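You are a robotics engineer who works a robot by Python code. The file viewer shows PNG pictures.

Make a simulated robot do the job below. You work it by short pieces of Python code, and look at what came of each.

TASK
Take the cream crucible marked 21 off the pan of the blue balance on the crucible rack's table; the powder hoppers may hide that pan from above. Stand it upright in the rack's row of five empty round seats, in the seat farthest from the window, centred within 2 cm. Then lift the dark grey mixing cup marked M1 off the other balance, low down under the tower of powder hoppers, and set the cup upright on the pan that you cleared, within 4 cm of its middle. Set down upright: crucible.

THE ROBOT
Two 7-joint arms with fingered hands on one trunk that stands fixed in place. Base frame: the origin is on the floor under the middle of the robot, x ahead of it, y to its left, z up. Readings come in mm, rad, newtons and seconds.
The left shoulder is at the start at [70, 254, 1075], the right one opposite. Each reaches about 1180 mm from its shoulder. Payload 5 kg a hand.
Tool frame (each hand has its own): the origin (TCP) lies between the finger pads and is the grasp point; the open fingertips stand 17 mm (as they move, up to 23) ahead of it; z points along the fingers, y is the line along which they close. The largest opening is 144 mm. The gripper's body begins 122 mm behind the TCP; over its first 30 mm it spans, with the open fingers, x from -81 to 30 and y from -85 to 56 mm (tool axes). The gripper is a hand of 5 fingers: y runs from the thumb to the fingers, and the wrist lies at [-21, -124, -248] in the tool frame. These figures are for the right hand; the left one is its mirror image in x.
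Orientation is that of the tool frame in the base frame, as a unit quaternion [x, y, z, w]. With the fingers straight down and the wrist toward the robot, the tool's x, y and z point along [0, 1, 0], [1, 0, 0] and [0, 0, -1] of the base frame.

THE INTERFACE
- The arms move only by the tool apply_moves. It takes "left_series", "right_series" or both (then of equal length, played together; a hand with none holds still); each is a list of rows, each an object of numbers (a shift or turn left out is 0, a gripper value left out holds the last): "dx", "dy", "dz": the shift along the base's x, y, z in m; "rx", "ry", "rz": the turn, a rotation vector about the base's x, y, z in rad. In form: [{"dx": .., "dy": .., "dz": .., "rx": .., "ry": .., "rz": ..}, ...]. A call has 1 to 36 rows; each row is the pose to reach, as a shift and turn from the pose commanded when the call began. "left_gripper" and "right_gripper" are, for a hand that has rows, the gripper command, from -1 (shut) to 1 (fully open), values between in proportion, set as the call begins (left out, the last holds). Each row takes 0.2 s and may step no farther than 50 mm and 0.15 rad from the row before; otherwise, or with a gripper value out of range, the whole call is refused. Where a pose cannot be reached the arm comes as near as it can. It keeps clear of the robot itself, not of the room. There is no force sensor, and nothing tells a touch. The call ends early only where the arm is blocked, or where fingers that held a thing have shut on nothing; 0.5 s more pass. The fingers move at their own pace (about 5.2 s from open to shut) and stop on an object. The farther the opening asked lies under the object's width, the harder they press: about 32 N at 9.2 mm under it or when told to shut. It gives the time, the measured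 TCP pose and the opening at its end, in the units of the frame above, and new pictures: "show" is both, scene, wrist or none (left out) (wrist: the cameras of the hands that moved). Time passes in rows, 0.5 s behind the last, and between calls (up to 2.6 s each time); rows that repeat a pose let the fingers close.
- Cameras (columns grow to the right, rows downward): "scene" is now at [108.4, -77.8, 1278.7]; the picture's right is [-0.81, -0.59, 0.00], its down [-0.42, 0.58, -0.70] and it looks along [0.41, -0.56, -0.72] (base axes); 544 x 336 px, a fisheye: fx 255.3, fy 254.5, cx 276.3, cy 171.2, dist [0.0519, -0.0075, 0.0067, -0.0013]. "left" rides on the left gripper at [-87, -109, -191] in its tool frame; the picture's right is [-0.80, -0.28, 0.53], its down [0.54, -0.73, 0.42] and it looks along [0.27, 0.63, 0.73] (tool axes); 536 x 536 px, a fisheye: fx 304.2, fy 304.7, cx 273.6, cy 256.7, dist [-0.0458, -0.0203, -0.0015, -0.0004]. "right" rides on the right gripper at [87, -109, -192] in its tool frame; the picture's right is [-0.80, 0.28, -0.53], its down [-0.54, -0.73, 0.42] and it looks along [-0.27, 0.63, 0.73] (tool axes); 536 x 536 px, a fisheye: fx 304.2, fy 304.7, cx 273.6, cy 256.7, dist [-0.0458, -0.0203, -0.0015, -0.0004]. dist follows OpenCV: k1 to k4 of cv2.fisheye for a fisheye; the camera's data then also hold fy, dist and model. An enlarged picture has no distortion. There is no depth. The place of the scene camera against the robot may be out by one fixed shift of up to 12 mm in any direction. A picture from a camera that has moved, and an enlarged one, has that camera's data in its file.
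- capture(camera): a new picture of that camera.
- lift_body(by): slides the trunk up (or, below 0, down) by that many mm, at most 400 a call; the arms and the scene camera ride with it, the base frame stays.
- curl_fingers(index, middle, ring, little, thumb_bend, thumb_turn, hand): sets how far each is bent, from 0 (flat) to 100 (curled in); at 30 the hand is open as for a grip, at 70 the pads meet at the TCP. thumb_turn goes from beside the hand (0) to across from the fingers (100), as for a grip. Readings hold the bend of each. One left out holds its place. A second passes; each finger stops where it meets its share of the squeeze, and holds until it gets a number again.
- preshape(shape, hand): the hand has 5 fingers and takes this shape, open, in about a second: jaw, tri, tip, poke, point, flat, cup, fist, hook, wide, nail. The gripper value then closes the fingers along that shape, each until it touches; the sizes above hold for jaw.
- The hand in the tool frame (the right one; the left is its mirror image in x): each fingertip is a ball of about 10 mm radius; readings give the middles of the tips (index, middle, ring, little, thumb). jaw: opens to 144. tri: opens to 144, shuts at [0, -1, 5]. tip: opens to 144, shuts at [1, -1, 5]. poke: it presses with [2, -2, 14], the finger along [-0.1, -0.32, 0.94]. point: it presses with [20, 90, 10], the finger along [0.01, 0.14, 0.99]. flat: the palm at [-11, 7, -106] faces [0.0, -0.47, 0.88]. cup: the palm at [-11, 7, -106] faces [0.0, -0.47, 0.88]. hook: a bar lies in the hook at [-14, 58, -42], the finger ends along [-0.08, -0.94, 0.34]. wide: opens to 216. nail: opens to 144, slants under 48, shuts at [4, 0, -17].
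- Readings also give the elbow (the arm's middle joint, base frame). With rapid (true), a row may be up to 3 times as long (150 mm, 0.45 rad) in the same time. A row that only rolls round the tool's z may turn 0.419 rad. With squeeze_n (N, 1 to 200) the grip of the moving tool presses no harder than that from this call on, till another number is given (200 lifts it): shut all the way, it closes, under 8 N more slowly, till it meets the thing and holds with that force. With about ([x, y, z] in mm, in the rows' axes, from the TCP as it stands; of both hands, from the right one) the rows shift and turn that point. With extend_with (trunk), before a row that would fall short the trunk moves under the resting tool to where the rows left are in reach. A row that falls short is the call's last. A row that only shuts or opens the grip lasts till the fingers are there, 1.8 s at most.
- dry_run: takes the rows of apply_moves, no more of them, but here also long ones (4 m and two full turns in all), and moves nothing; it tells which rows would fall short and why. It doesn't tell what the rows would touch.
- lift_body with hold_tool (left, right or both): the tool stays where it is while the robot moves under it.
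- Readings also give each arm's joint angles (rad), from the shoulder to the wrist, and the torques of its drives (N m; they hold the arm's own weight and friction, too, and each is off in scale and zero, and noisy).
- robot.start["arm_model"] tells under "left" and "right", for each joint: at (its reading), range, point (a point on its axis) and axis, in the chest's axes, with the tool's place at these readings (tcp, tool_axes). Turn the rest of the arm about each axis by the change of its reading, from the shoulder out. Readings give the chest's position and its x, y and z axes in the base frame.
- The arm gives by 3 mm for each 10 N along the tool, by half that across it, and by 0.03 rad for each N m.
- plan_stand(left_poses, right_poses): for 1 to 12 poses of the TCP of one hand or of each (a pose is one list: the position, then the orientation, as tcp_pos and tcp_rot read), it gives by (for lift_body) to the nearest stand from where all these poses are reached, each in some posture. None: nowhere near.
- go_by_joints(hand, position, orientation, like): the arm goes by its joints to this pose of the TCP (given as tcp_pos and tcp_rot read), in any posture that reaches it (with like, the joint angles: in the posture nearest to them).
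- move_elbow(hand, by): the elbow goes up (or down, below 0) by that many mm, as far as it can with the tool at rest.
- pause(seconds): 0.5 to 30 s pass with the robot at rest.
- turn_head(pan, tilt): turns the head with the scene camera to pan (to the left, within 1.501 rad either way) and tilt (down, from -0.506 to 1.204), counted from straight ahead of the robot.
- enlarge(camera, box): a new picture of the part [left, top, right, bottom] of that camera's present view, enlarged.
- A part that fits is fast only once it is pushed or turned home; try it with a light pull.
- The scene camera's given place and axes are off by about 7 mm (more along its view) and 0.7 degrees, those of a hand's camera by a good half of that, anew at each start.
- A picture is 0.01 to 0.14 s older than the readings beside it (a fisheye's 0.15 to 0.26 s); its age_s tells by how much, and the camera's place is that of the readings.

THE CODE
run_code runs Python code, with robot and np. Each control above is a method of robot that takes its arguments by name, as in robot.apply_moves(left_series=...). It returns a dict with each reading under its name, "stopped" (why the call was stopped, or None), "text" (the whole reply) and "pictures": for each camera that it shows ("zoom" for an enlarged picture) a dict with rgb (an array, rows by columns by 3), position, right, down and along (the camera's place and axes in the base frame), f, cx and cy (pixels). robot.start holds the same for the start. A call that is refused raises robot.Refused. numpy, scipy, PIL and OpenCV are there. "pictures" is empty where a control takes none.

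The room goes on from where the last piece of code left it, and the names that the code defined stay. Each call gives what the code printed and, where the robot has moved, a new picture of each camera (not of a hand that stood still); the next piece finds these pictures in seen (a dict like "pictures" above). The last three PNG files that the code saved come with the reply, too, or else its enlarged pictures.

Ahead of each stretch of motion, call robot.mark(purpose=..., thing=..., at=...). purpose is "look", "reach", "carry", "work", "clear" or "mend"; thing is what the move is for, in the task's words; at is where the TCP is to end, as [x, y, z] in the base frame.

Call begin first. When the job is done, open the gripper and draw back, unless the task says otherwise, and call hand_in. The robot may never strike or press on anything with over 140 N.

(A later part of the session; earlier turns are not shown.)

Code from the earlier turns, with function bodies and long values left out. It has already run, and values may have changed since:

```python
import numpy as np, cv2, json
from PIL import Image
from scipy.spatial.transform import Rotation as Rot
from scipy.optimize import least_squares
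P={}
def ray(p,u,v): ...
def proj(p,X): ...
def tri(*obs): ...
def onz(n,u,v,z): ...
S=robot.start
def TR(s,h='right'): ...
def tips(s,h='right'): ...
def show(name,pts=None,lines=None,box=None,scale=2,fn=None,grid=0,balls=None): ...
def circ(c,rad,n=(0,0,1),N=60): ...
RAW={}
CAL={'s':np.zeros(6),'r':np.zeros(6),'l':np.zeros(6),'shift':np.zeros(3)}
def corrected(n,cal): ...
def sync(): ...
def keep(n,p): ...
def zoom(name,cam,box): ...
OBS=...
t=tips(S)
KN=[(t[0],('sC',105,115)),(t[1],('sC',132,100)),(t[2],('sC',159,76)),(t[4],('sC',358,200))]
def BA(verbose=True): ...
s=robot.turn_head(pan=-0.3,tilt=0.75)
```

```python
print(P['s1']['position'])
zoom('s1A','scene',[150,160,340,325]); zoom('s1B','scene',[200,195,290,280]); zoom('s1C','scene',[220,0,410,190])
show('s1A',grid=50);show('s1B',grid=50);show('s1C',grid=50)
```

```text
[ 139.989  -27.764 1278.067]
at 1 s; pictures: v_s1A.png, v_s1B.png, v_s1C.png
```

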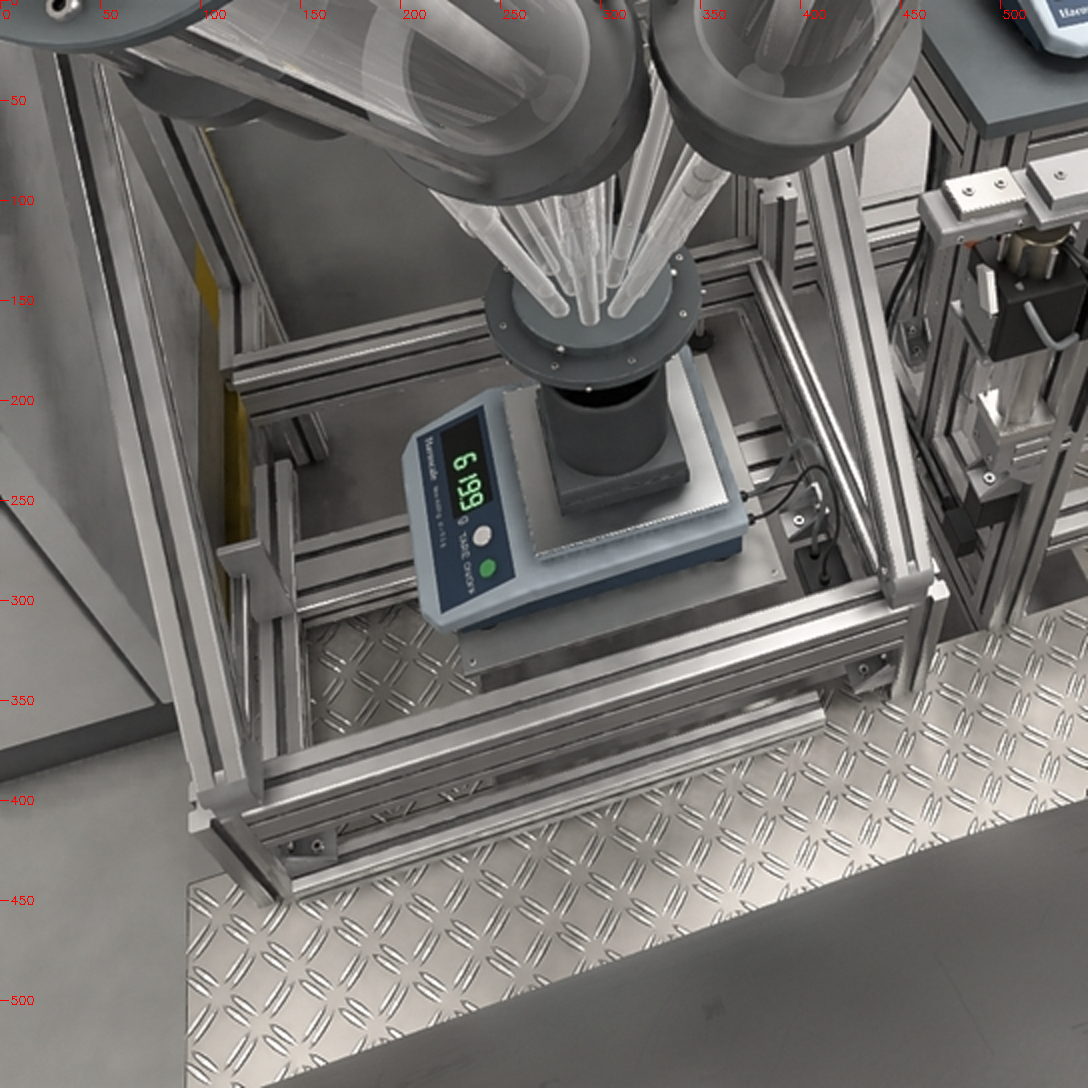

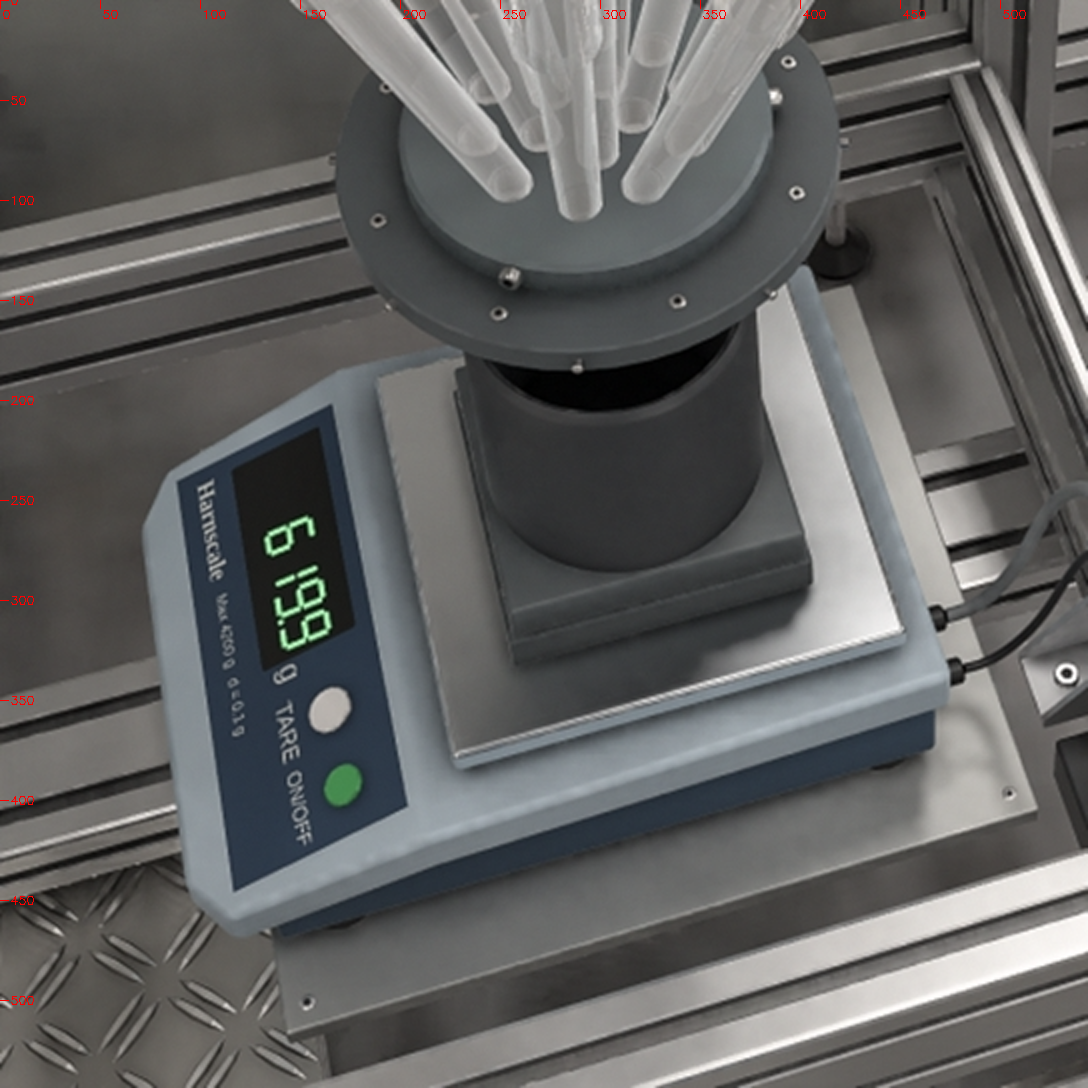

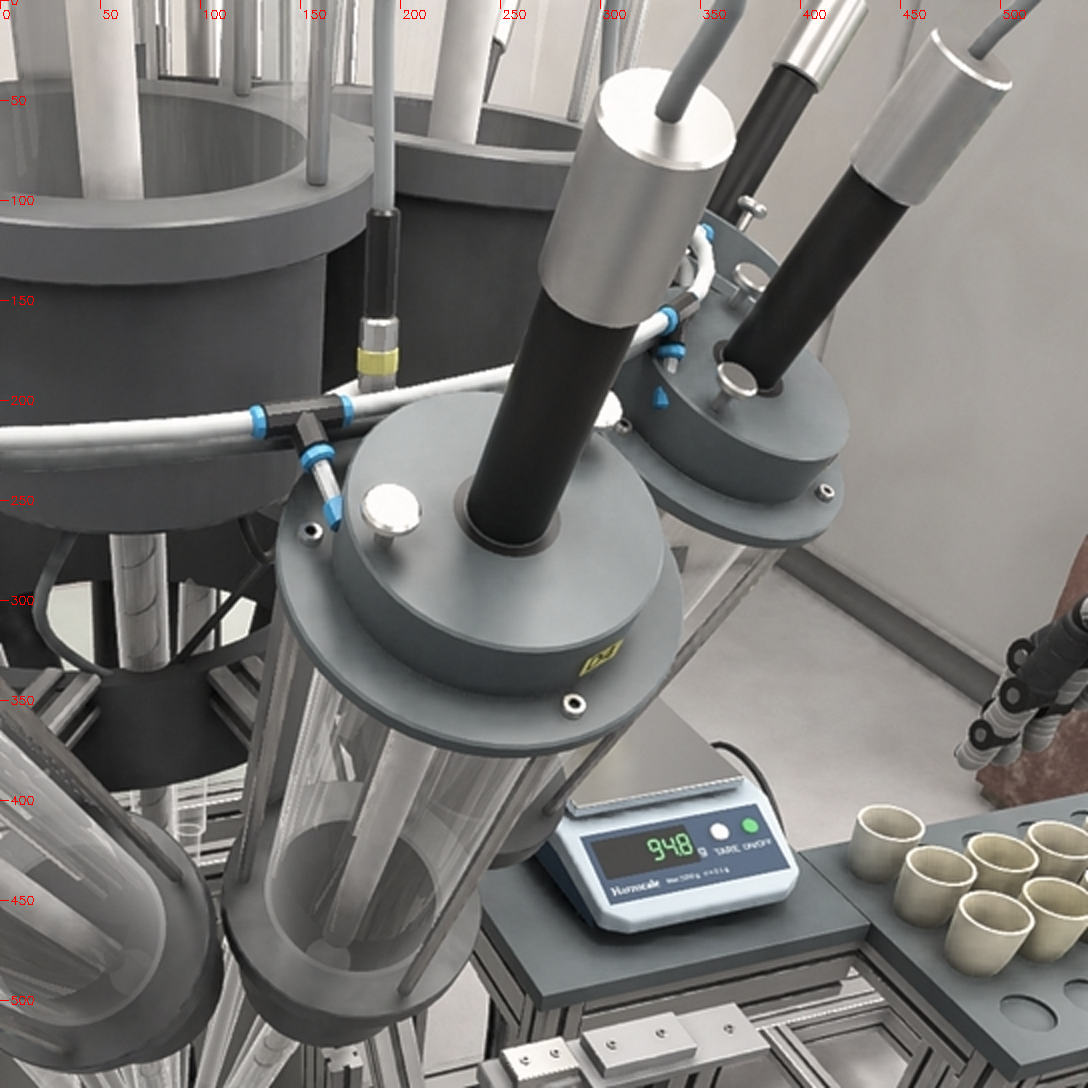

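```python
OBS['lgreen'].append(('s1B',171,392));OBS['lwhite'].append(('s1B',164,354))
OBS['lpan1'].append(('s1B',228,377));OBS['lpan2'].append(('s1B',451,315));OBS['lpan3'].append(('s1B',188,188))
OBS['ugreen'].append(('s1C',375,412.5));OBS['uwhite'].append(('s1C',359.5,415.5))
OBS['scr1'].append(('s1C',262.5,530));OBS['scr2'].append(('s1C',277.5,526.5));OBS['scr3'].append(('s1C',305.5,522.5));OBS['scr4'].append(('s1C',330,516.5));OBS['scr5'].append(('s1C',364.5,514))
OBS['ring1']=[('s1B',249.5,156.5),('lA',211,212),('rB',150,195),('sE',177,218)]
OBS['ring2']=[('s1B',339,150),('lA',289,183),('rB',201,237),('sE',287,150)]
OBS['ring3']=[('s1B',398,96),('lA',317,126),('rB',280,251),('sE',332,56)]
OBS['ring0']=[('s1B',189,110),('lA',138,198),('sE',70,211)]
OBS['ring4']=[('s1B',394,31),('rB',336,233)]
OBS['plate1']=[('s1B',153.5,500.5),('lA',153,427),('rB',100,329)]
OBS['plate2']=[('s1B',504,396),('lA',396,306),('rB',317,437)]
BA()
zoom('lB','left',[432,205,500,275]); zoom('rF','right',[10,170,75,245]); zoom('s1D','scene',[228,210,275,255])
show('lB',grid=50);show('rF',grid=50);show('s1D',grid=50)
```

```text
cost 16.79582121091089 {'s': array([-0.582,  6.803, -8.013, -0.003,  0.003, -0.004]), 'r': array([ 1.831, -2.964,  2.348,  0.001, -0.001,  0.002]), 'l': array([ 0.091,  0.381, -4.375,  0.002, -0.001,  0.003]), 'shift': array([-2.687,  1.575, -4.822])}
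lgreen [710.252  30.399 217.348] [0.9, 0.4, 0.4, 0.2]
lwhite [743.06   30.618 218.333] [0.4, 0.3, 0.2, 0.2]
lpan1 [695.962 -15.419 243.001] [3.1, 3.1, 1.4, 0.9]
lpan2 [ 696.737 -193.803  241.269] [1.2, 0.5, 2.0, 0.6]
lpan3 [871.374 -12.991 247.32 ] [0.8, 1.5, 0.7]
ugreen [ 887.832 -705.371  633.409] [0.3, 0.1, 0.4]
uwhite [ 886.637 -670.923  634.305] [0.2, 0.3, 0.5]
upan1 [ 931.055 -719.372  657.794] [0.2, 0.2]
upan2 [ 927.994 -539.79   659.604] [0.1, 0.1]
upan3 [1106.863 -718.772  659.043] [1.0, 1.0]
scr1 [ 638.149 -348.469  668.683] [0.6, 0.2, 0.7]
scr2 [ 638.53  -372.909  668.757] [0.1, 0.4, 0.4]
scr3 [ 627.423 -410.483  677.617] [0.6, 0.3, 0.5]
scr4 [ 628.162 -450.428  676.559] [0.1, 0.2, 0.3]
scr5 [ 626.365 -510.359  666.13 ] [0.7, 0.1, 0.6]
tabc [ 794.157 -451.125  560.107] [2.4, 2.4]
seat5 [  646.025 -1129.32    566.111] [0.0, 0.0]
seat4 [  645.294 -1058.756   566.807] [0.1, 0.1]
ring1 [724.949 -59.714 471.719] [0.3, 0.4, 0.5, 0.5]
ring2 [ 712.502 -118.988  471.027] [0.2, 0.5, 0.4, 0.7]
ring3 [ 745.062 -169.911  471.168] [0.1, 0.5, 0.7, 0.6]
ring0 [777.314 -26.935 470.412] [0.5, 0.1, 0.5]
ring4 [ 803.636 -182.985  470.839] [0.4, 0.4]
plate1 [659.713  60.973 153.812] [0.6, 0.3, 0.5]
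plate2 [ 659.815 -229.001  152.178] [1.1, 0.5, 0.7]
at 1 s; pictures: v_lB.png, v_rF.png, v_s1D.png
```

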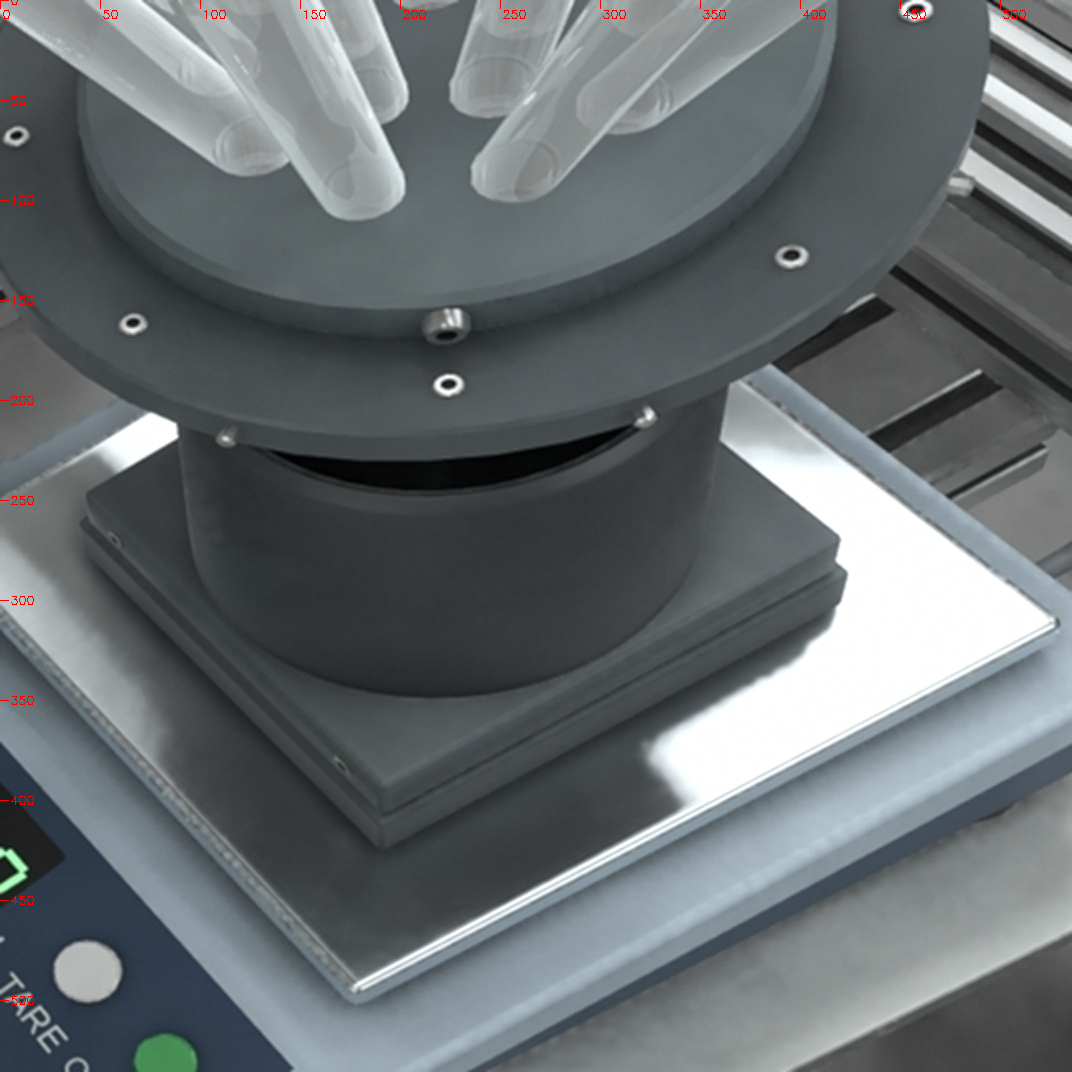

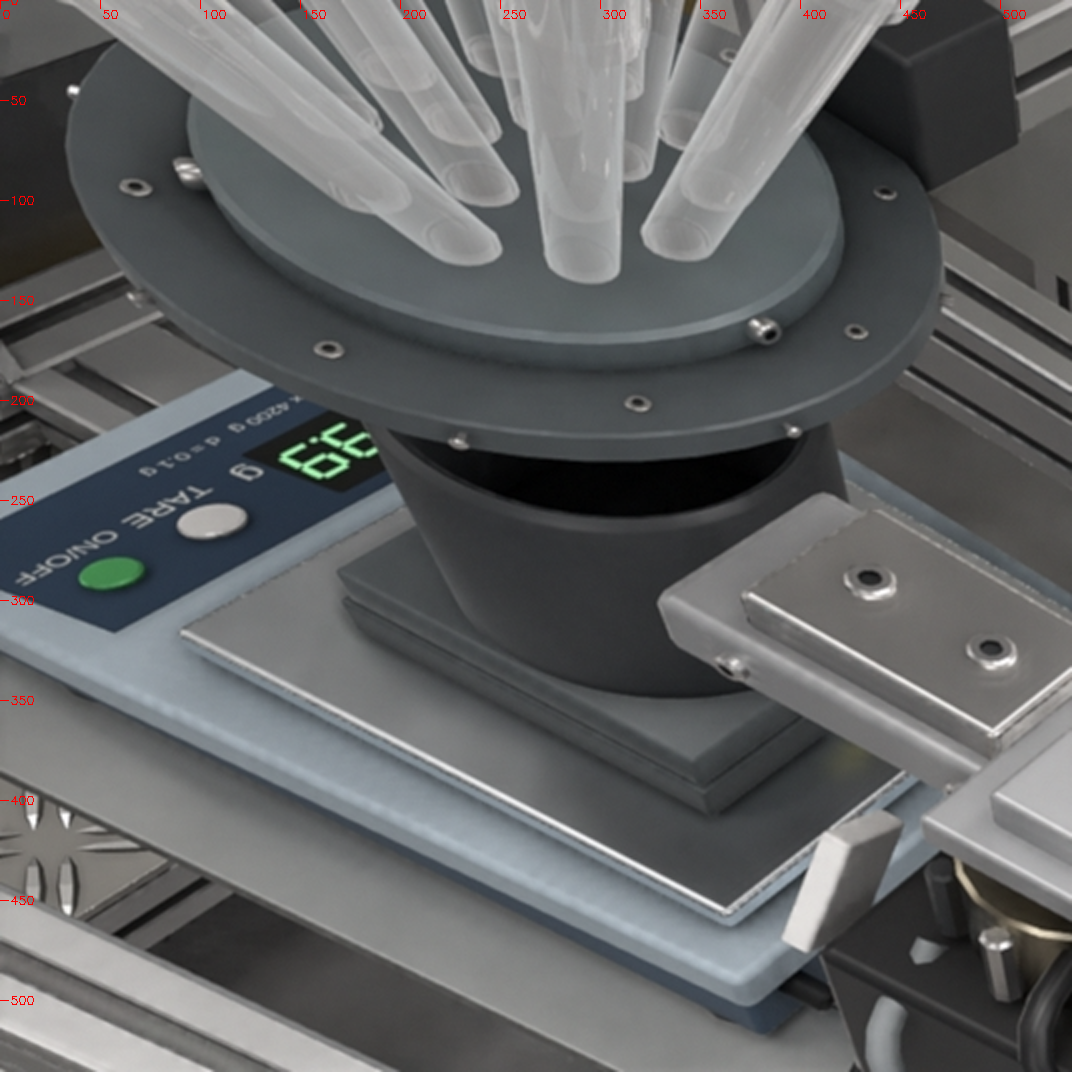

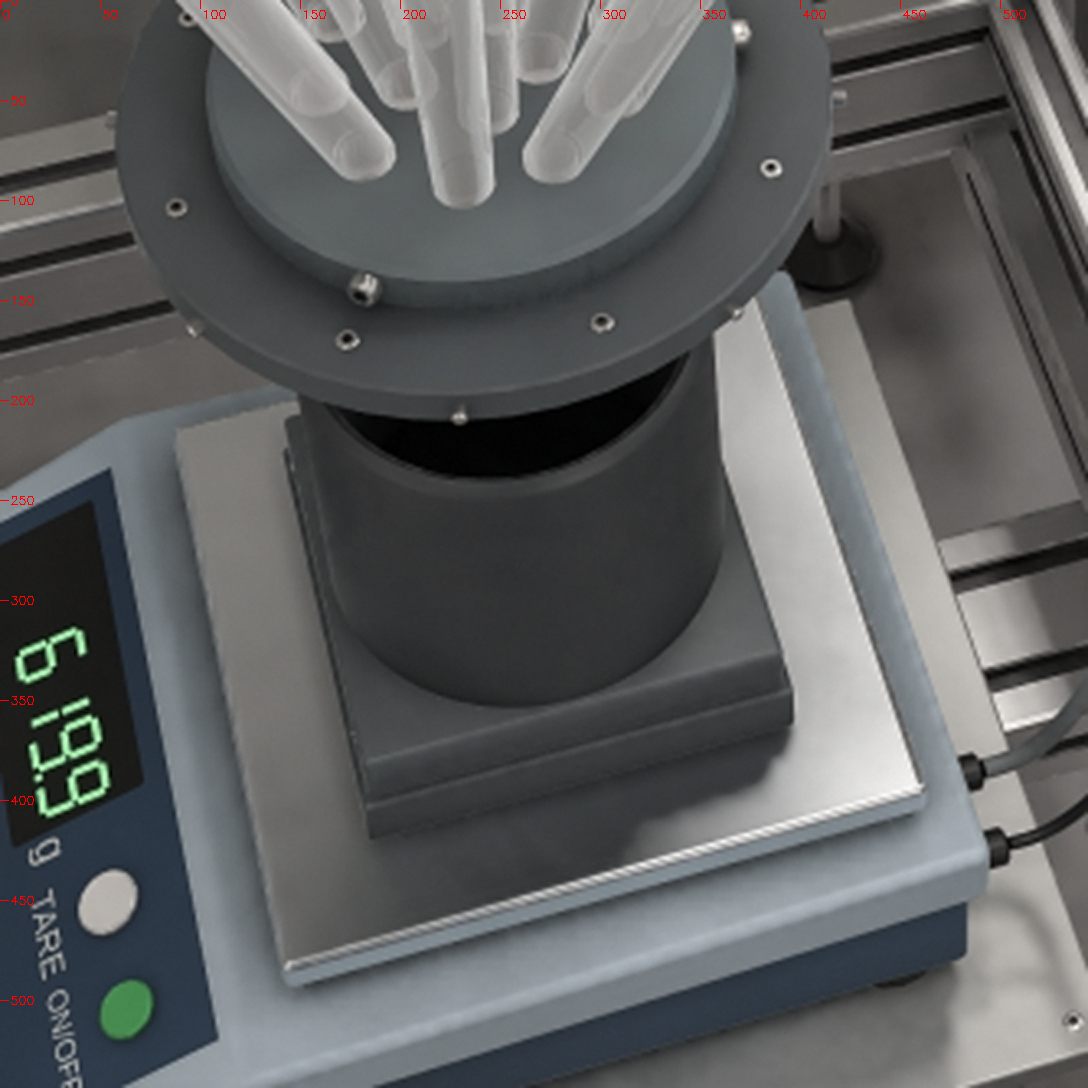

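```python
OBS['lpan1']=[('s1D',143,483),('lB',177,494),('rF',90.5,316)]
OBS['lpan2']=[('s1D',460,393),('lB',528,311.5),('rF',364,455)]
OBS['foot1t']=[('s1D',182,381),('lB',191,392),('rF',169,283)]
OBS['foot2t']=[('s1D',391,325),('lB',419,269),('rF',347,380)]
OBS['foot1b']=[('s1D',185,419),('lB',192,424),('rF',179,314)]
OBS['foot2b']=[('s1D',396,360),('lB',421,301),('rF',354,407)]
OBS['foot3t']=[('s1D',143,210),('lB',43,248)]
OBS['ring1']+=[('s1D',173,169.5),('lB',224,192),('rF',67.5,93)]
OBS['ring2']+=[('s1D',301,161),('lB',395.5,127.5),('rF',164,174)]
OBS['ring3']+=[('s1D',385,84),('lB',458,4.5),('rF',318.5,201)]
BA()
def fitcirc(obs,x0):
    def res(x):
        r=[]
        for n,u,v in obs:
            X=onz(n,u,v,x[2]); r.append(np.hypot(*(X[:2]-x[:2]))-x[3])
        return r
    s=least_squares(res,x0); return s.x,np.round(s.fun,1)
ringp=np.array([tri(*OBS['ring%d'%i])[0] for i in range(5)])
sol=least_squares(lambda x:np.hypot(*(ringp[:,:2]-x[:2]).T)-x[2],[780,-100,80]);print('ring',sol.x)
print('cup bottom',fitcirc([('lB',98,290),('lB',150,335),('lB',220,348),('lB',290,332),('lB',345,285),('rF',240,312),('rF',290,340),('rF',340,348),('s1D',170,315),('s1D',210,345),('s1D',260,354),('s1D',320,335),('s1D',358,290)],[785,-105,275,52]))
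print('cup inner rim',fitcirc([('lB',140,228),('lB',220,247),('lB',300,228),('rF',200,222),('rF',250,250),('rF',320,259),('rF',380,245),('s1D',165,207),('s1D',200,232),('s1D',250,240),('s1D',300,227),('s1D',343,185)],[785,-105,360,50]))
print('ring low edge',fitcirc([('lB',50,195),('lB',215,230),('lB',365,192),('lB',450,132),('rF',100,170),('rF',180,209),('rF',310,230),('rF',415,212),('s1D',150,199),('s1D',260,207),('s1D',330,185)],[785,-105,460,88]))
```

```text
cost 13.109481016923542 {'s': array([-0.163,  6.531, -7.84 , -0.003,  0.003, -0.004]), 'r': array([ 2.045, -3.163,  2.07 ,  0.   , -0.001,  0.003]), 'l': array([ 0.756,  0.955, -3.649,  0.003, -0.001,  0.001]), 'shift': array([-2.282,  2.885, -4.438])}
lgreen [710.205  30.317 218.533] [0.8, 0.6, 0.4, 0.2]
lwhite [742.986  30.519 219.493] [0.5, 0.7, 0.3, 0.3]
lpan1 [695.968 -14.39  243.54 ] [0.5, 0.6, 0.2]
lpan2 [ 696.242 -193.288  243.749] [0.4, 0.8, 1.0]
lpan3 [870.739 -13.056 248.895] [0.6, 1.2, 0.9]
ugreen [ 887.915 -705.544  633.501] [0.4, 0.2, 0.6]
uwhite [ 886.765 -671.089  634.383] [0.4, 0.4, 0.7]
upan1 [ 931.169 -719.656  657.696] [0.2, 0.2]
upan2 [ 928.287 -539.957  659.523] [0.1, 0.1]
upan3 [1107.186 -719.242  658.841] [1.0, 1.0]
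scr1 [ 638.39  -348.253  668.885] [0.8, 0.2, 0.9]
scr2 [ 638.758 -372.707  668.952] [0.2, 0.4, 0.6]
scr3 [ 627.626 -410.296  677.806] [0.6, 0.3, 0.4]
scr4 [ 628.337 -450.266  676.742] [0.3, 0.3, 0.5]
scr5 [ 626.482 -510.224  666.32 ] [0.7, 0.1, 0.7]
tabc [ 794.316 -451.072  560.11 ] [2.3, 2.3]
seat5 [  645.074 -1128.407   566.869] [0.1, 0.1]
seat4 [  644.471 -1058.059   567.457] [0.1, 0.1]
ring1 [725.339 -59.52  472.   ] [0.2, 0.2, 0.4, 0.2, 0.5, 0.6, 0.2]
ring2 [ 712.497 -118.767  471.714] [0.2, 0.4, 0.1, 0.4, 0.3, 0.5, 0.3]
ring3 [ 745.052 -169.699  471.728] [0.2, 0.4, 0.4, 0.5, 0.1, 0.1, 0.3]
ring0 [776.68  -26.797 471.782] [0.3, 0.1, 0.3]
ring4 [ 803.926 -182.864  471.299] [0.4, 0.4]
plate1 [659.749  60.694 155.563] [0.6, 0.1, 0.6]
plate2 [ 659.884 -228.873  153.487] [1.0, 0.2, 0.9]
foot1t [727.63  -45.576 281.464] [0.8, 0.3, 0.8]
foot2t [ 727.473 -162.429  280.246] [0.7, 0.5, 0.5]
foot1b [724.659 -43.695 245.963] [0.5, 0.4, 0.1]
foot2b [ 723.927 -164.098  247.813] [0.3, 0.2, 0.1]
foot3t [843.123 -45.325 279.461] [0.1, 0.1]
ring [ 790.435 -104.78    79.221]
cup bottom (array([ 786.995, -103.589,  281.472,   57.278]), array([-0.9, -1.1, -0.7, -0.4,  0.4, -1.3, -1.6, -0.9,  2.2,  1. ,  1.1,  1.3,  0.9]))
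cup inner rim (array([ 784.699, -104.855,  386.399,   52.955]), array([-1.2, -0.1, -0.2, -0.4, -0.1, -0.4,  0.3,  1. ,  0.5,  0.2,  0.4, -0. ]))
ring low edge (array([ 791.332, -104.894,  458.843,   90.599]), array([-0.3, -0.7, -0.4,  0.4, -0.3, -0.5, -0.6,  0.3,  1.2,  0.1,  0.8]))
at 1 s; pictures: none, as the robot has not moved
```

```python
print('H1 top screw',tri(('s1C',287,352),('sA',16,262)))
print('H2 top screw',tri(('s1C',412.5,246),('sA',140,93)))
print('H2 knob',tri(('s1C',368,190),('sA',45,36)))
print('H1 rod base',tri(('s1C',203,496),('sH',122,195),('rC',240,303)))
print('H2 rod base',tri(('s1C',274,405),('sD',77,365),('rC',446,331)))
print('H1 knob',tri(('s1C',195,254),('sF',281,379)))
print('H1 motor top',tri(('s1C',333,58),('sF',289,285)))
print('H2 motor top',tri(('s1C',486,28),('sF',369,270)))
print('H0 rod base',tri(('s1A',243,93),('l0',356,151)))
print('H0 top screw',tri(('s1',147,148.5),('l0',36,106)))
print('frame corner L',tri(('s1A',100,410),('l0',391,374)))
print('frame corner R',tri(('s1A',468,295),('rE',195,335)))
print('post R',tri(('s1A',387,92),('rE',391,96),('sH',150,245)))
for u,v in [(301.5,368),(351,327),(397,288.5),(441,252),(481.5,218)]: print('seat',onz('sC',u,v,567))
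print('seat edge',onz('sC',272,368,567),onz('sC',331,368,567))
print('rack corners',onz('sC',315,425,567),onz('sC',12,287,567),onz('sC',271,117,567))
zoom('rG','right',[262,124,316,178]);show('rG',grid=50);show('sD',grid=50)
zoom('s1E','scene',[380,120,475,200]);show('s1E',grid=50)
```

```text
H1 top screw (array([ 415.367, -197.701, 1099.304]), [0.5, 0.5])
H2 top screw (array([ 552.356, -385.234, 1095.776]), [0.1, 0.1])
H2 knob (array([ 546.263, -323.423, 1146.169]), [0.2, 0.2])
H1 rod base (array([ 661.003, -241.621,  785.351]), [32.2, 25.0, 54.1])
H2 rod base (array([ 745.366, -387.083,  845.582]), [31.4, 31.6, 62.4])
H1 knob (array([ 451.59 , -148.247, 1150.765]), [0.3, 0.3])
H1 motor top (array([ 406.652, -188.856, 1244.492]), [0.9, 0.9])
H2 motor top (array([ 546.763, -386.423, 1239.443]), [1.5, 1.5])
H0 rod base (array([1107.099,  -12.309,  392.586]), [70.9, 70.9])
H0 top screw (array([ 414.158,  102.616, 1070.764]), [39.6, 39.6])
frame corner L (array([591.095, 290.071, 165.684]), [3.0, 3.0])
frame corner R (array([ 586.399, -356.632,  193.033]), [5.6, 5.6])
post R (array([1009.322, -344.85 ,  302.299]), [4.9, 7.1, 2.4])
seat [ 645.05  -849.321  567.   ]
seat [ 644.829 -918.946  567.   ]
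seat [ 644.935 -988.457  567.   ]
seat [  644.769 -1058.855   567.   ]
seat [  644.956 -1128.306   567.   ]
seat edge [ 663.869 -835.322  567.   ] [ 626.223 -863.325  567.   ]
rack corners [ 595.043 -797.047  567.   ] [ 907.825 -795.301  567.   ] [  908.031 -1165.309   567.   ]
at 1 s; pictures: v_rG.png, v_sD.png, v_s1E.png
```

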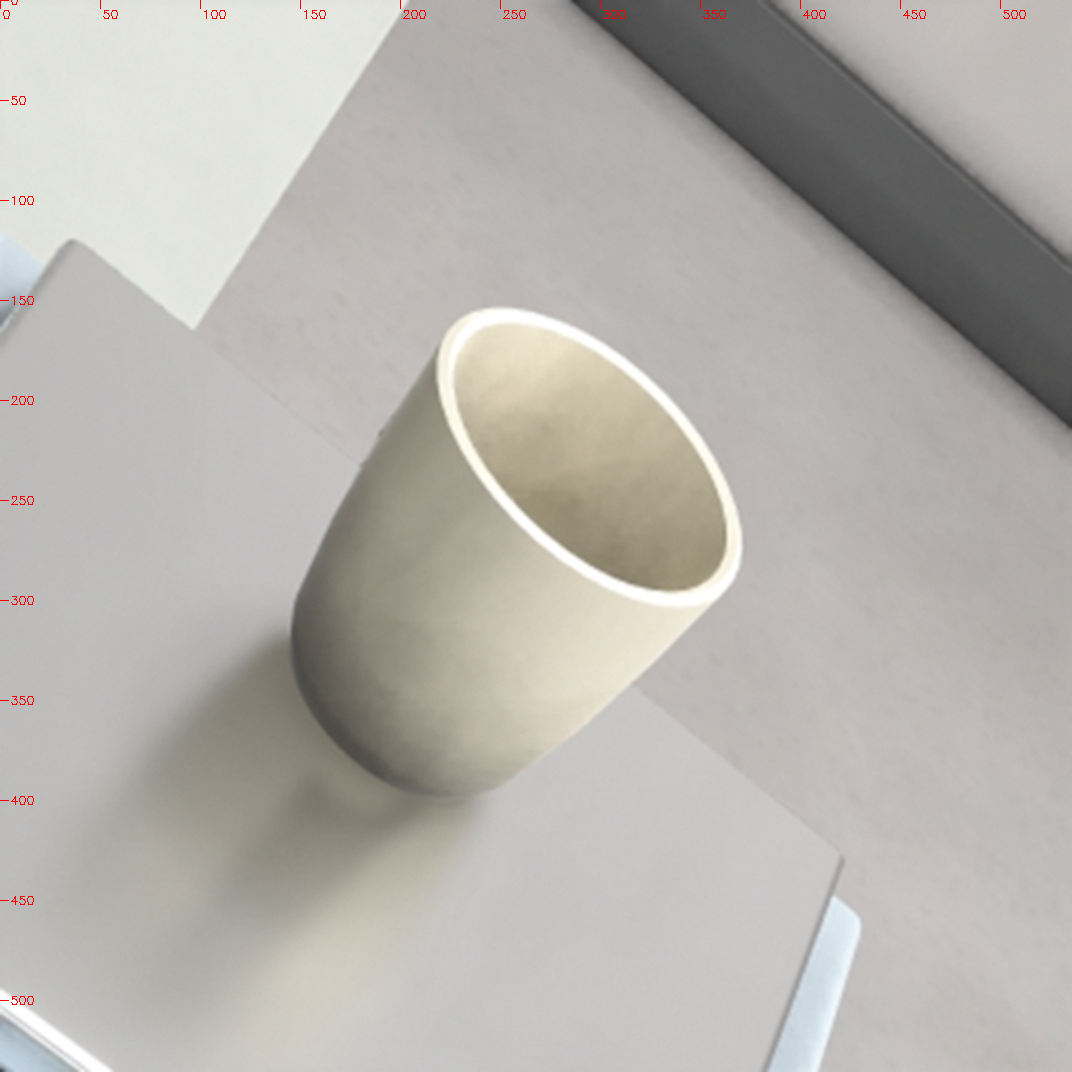

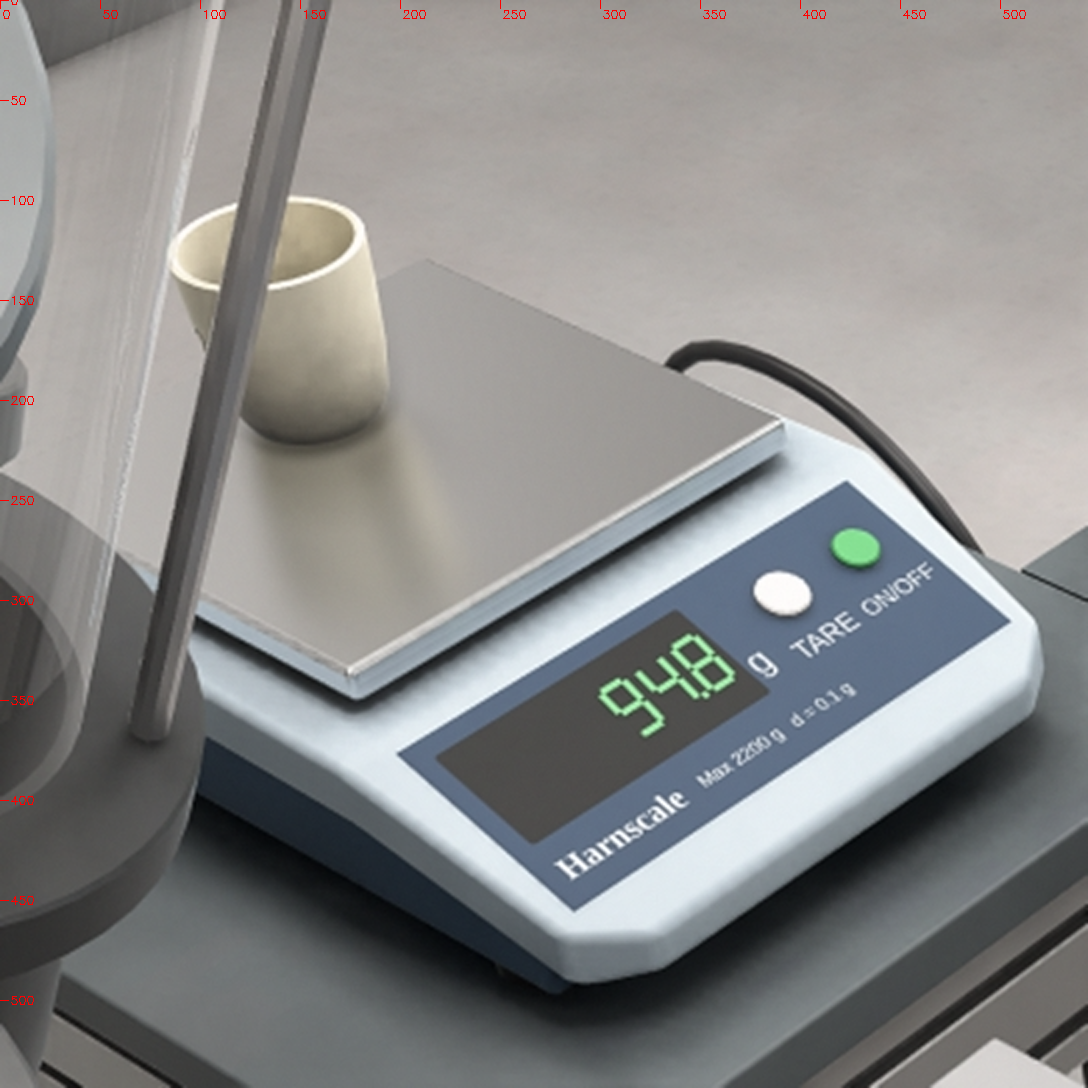

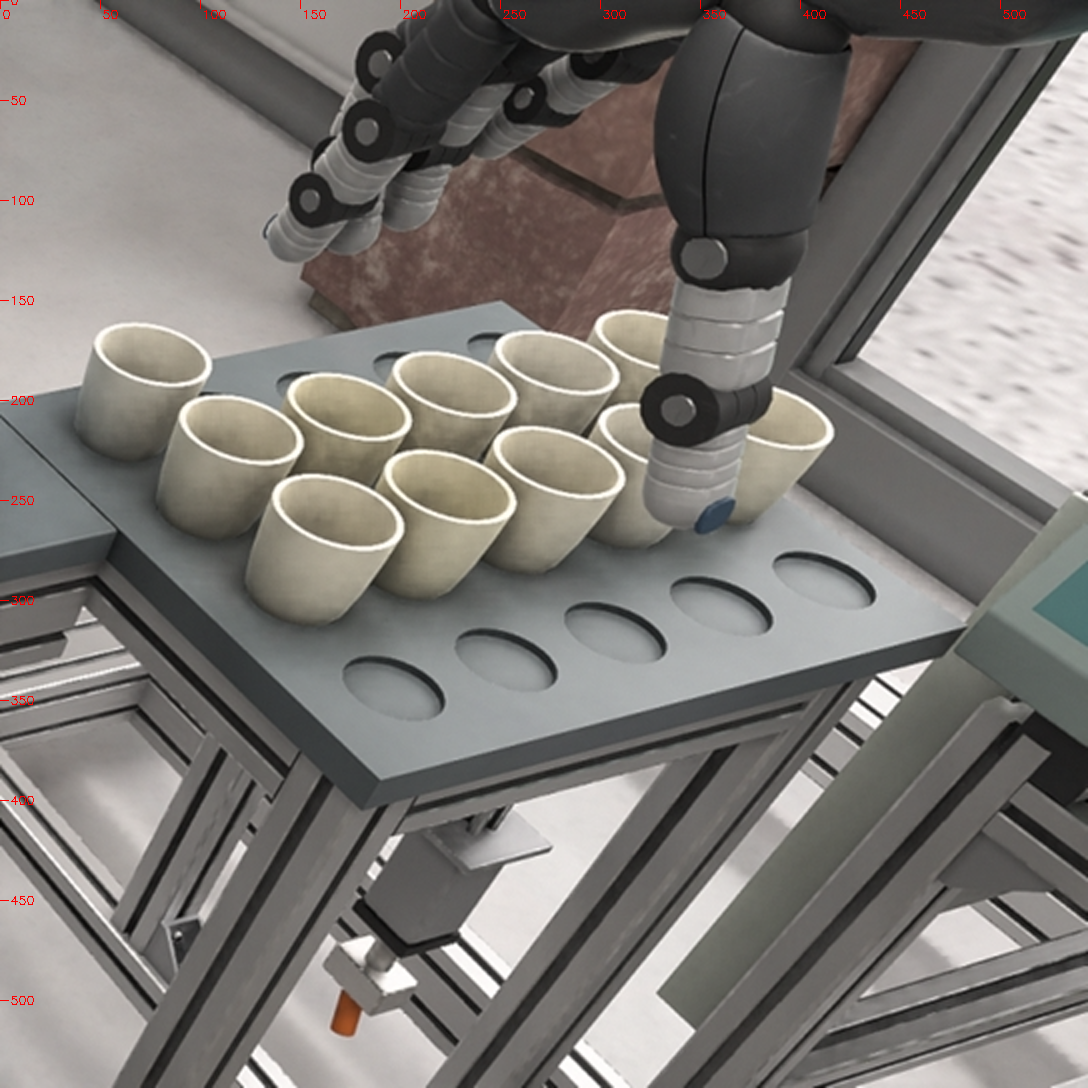

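```python
print('crucible rim',fitcirc([('rG',218,185),('rG',250,154),('rG',320,185),('rG',370.5,270),('rG',338,303),('rG',260,263),('sD',85,128),('sD',150,99),('sD',183,115),('sD',140,145),('sD',100,143)],[1060,-630,720,29]))
print('neigh rim',fitcirc([('sC',190,277),('sC',228,255),('sC',267,277),('sC',228,299),('s1E',136,252),('s1E',160,238),('s1E',201,262),('s1E',178,275.5)],[715,-849,625,29]))
print(onz('s1E',196.5,344,567), onz('s1E',412,290,567))
print(tri(('s1C',203,496),('sH',122,195)),tri(('s1C',274,405),('sD',77,365)))
print('H1 lid centre',tri(('s1C',254,257),('sF',313,373)),'H2 lid centre',tri(('s1C',375,183),('sF',360,336)))
print('H0 lid centre',tri(('s1',143,100),('sF',14,481)),'H0 knob',tri(('s1',165.5,78),('sF',38,436)),'H0 screw',tri(('s1',188.5,84),('sF',116,432)))
C0=np.array([790.,-105,0])
def hopper(az,c=C0,rb=195,zb=815,rt=338,zt=1095):
    e=np.array([np.cos(np.radians(az)),np.sin(np.radians(az)),0]);Z=np.array([0,0,1.])
    b=c+rb*e+zb*Z;t=c+rt*e+zt*Z;a=(t-b)/np.linalg.norm(t-b); return b,t,a
L=[]
for az in [112,152,192,232,272,312]:
    b,t,a=hopper(az);L+=[circ(b,70,a),circ(t,70,a),np.linspace(b-a*350,t+a*165,40),circ(t+a*165,20,a)]
show('s1',lines=L);show('r0',lines=L);show('l0',lines=L)
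```

```text
crucible rim (array([1054.598, -629.292,  720.264,   30.404]), array([ 0. ,  0.1,  0.9,  0.3, -0.3, -0.3, -0.7, -0.6,  0.1,  0.9, -0.4]))
neigh rim (array([ 728.856, -864.176,  612.039,   31.043]), array([-0.4, -1. ,  0.1,  1.7, -0.3,  1.1,  0.6, -1.7]))
[ 646.988 -851.208  567.   ] [  647.612 -1131.176   567.   ]
(array([ 501.931, -188.93 ,  902.594]), [0.8, 0.8]) (array([ 645.535, -335.286,  882.132]), [1.0, 1.0])
H1 lid centre (array([ 457.75 , -189.242, 1142.679]), [0.0, 0.0]) H2 lid centre (array([ 561.748, -339.625, 1142.898]), [2.7, 2.7])
H0 lid centre (array([ 480.523,   64.173, 1129.962]), [0.4, 0.4]) H0 knob (array([ 440.647,   19.64 , 1169.427]), [0.1, 0.1]) H0 screw (array([ 463.914,   -5.373, 1146.924]), [0.5, 0.5])
at 1 s; pictures: v_s1.png, v_r0.png, v_l0.png
```

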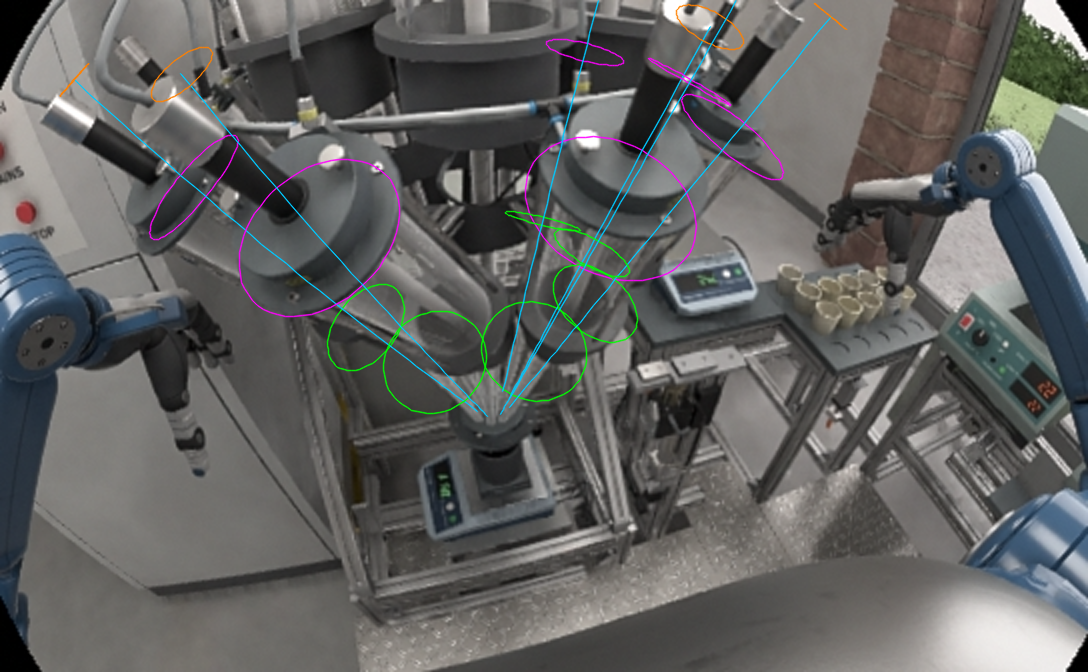

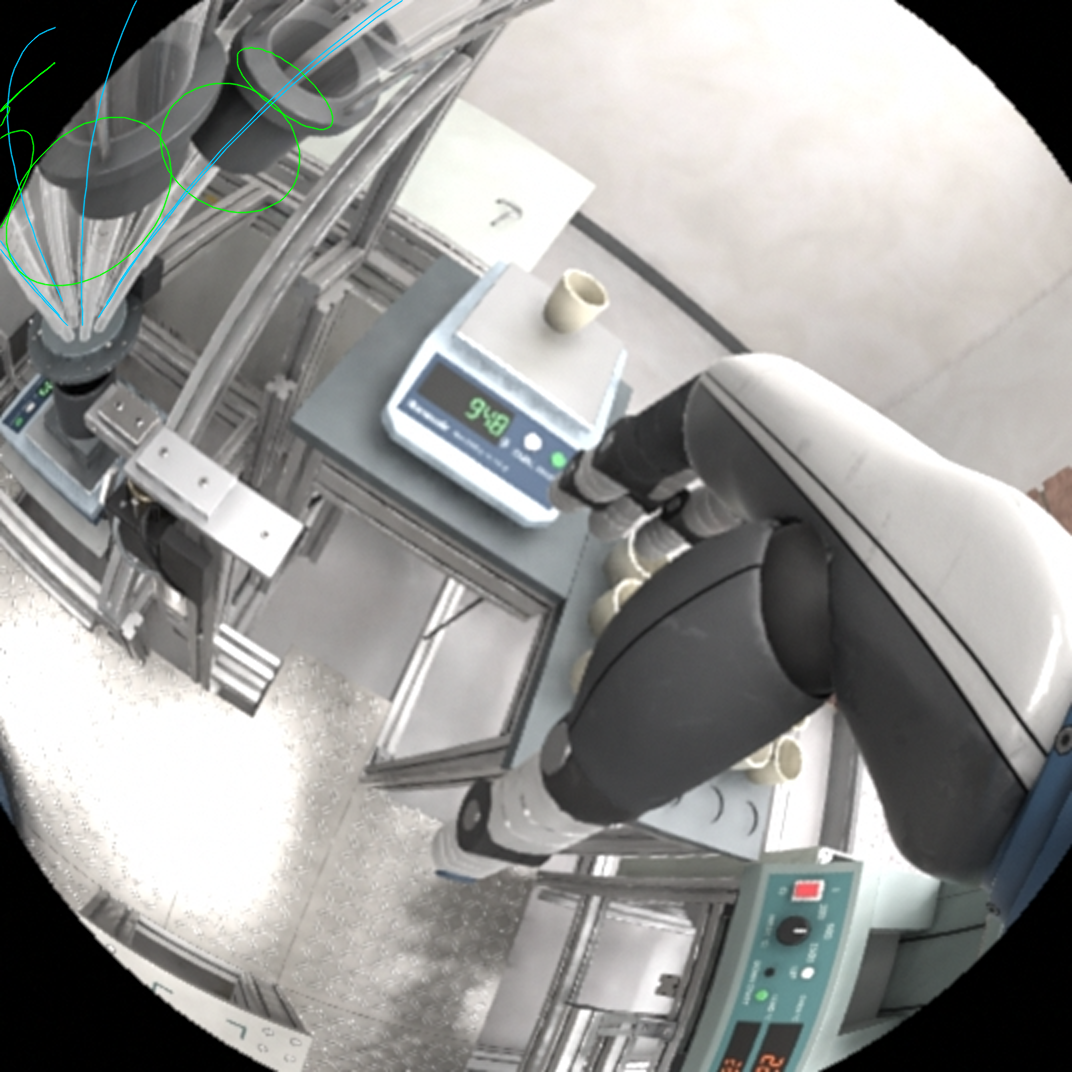

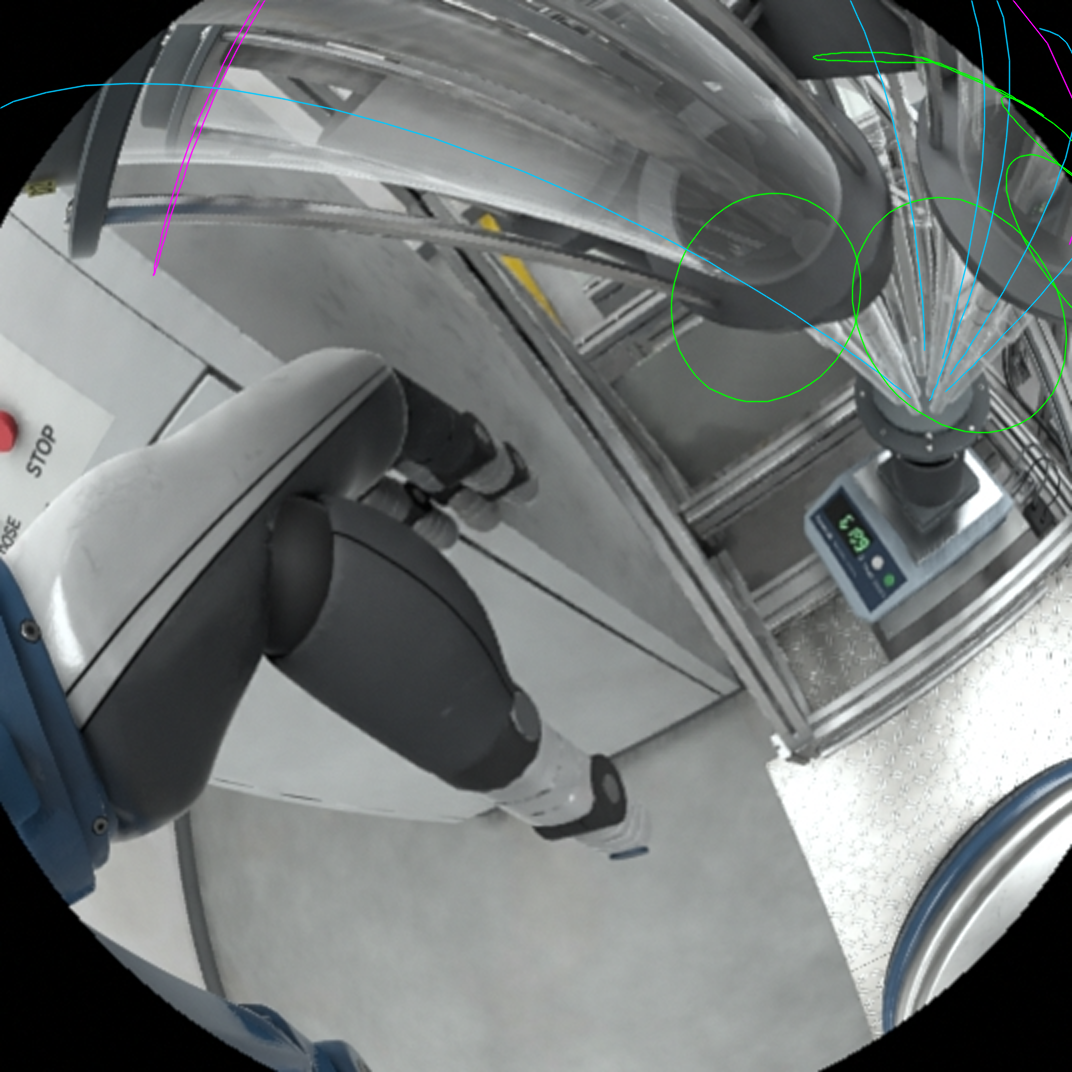

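```python
def ony(n,u,v,y):
    o,d=ray(n,u,v); return o+d*(y-o[1])/d[1]
def plane(n,a,b):
    o,d1=ray(n,*a);_,d2=ray(n,*b);nn=np.cross(d1,d2);nn/=np.linalg.norm(nn);return nn,nn@o
def line2(p1,p2,zs):
    return np.array([np.linalg.solve(np.array([p1[0],p2[0],[0,0,1]]),[p1[1],p2[1],z]) for z in zs])
print('right beam',line2(plane('s1A',(452,285),(410,78)),plane('r0',(92,205),(228,32)),[200,400,600,800]))
print('left beam',line2(plane('s1A',(110,395),(35,35)),plane('l0',(397,365),(230,125)),[200,400,600,800]))
print(ony('r0',228,32,-325),ony('r0',92,205,-325),ony('s1A',452,285,-325),ony('s1A',410,78,-325))
print('front beam',onz('s1A',130,385,180),onz('s1A',440,297,180), line2(plane('s1A',(130,385),(440,297)),plane('lA',(55,520),(530,277)),[170,180]))
def hopper(az,c=C0,rb=240,zb=925,rt=335,zt=1120):
    e=np.array([np.cos(np.radians(az)),np.sin(np.radians(az)),0]);Z=np.array([0,0,1.])
    b=c+rb*e+zb*Z;t=c+rt*e+zt*Z;a=(t-b)/np.linalg.norm(t-b); return b,t,a
L=[];AZ=[115,153,193,229,268,306]
for az in AZ:
    b,t,a=hopper(az);L+=[circ(b,65,a),circ(t,65,a),np.linspace(b-a*480,t+a*140,40),circ(b-a*70,45,a)]
show('s1',lines=L);show('r0',lines=L);show('s0',lines=L)
```

```text
right beam [[ 493.981 -312.8    200.   ]
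 [ 703.346 -317.053  400.   ]
 [ 912.712 -321.306  600.   ]
 [1122.077 -325.559  800.   ]]
left beam [[ 467.327  243.521  200.   ]
 [ 671.355  244.421  400.   ]
 [ 875.382  245.32   600.   ]
 [1079.41   246.22   800.   ]]
[1159.362 -325.     830.694] [ 770.693 -325.     488.931] [ 587.938 -325.     237.73 ] [ 846.997 -325.     511.804]
front beam [608.835 241.083 180.   ] [ 597.974 -311.269  180.   ] [[611.441 156.495 170.   ]
 [608.266 212.129 180.   ]]
at 1 s; pictures: v_s1.png, v_r0.png, v_s0.png
```

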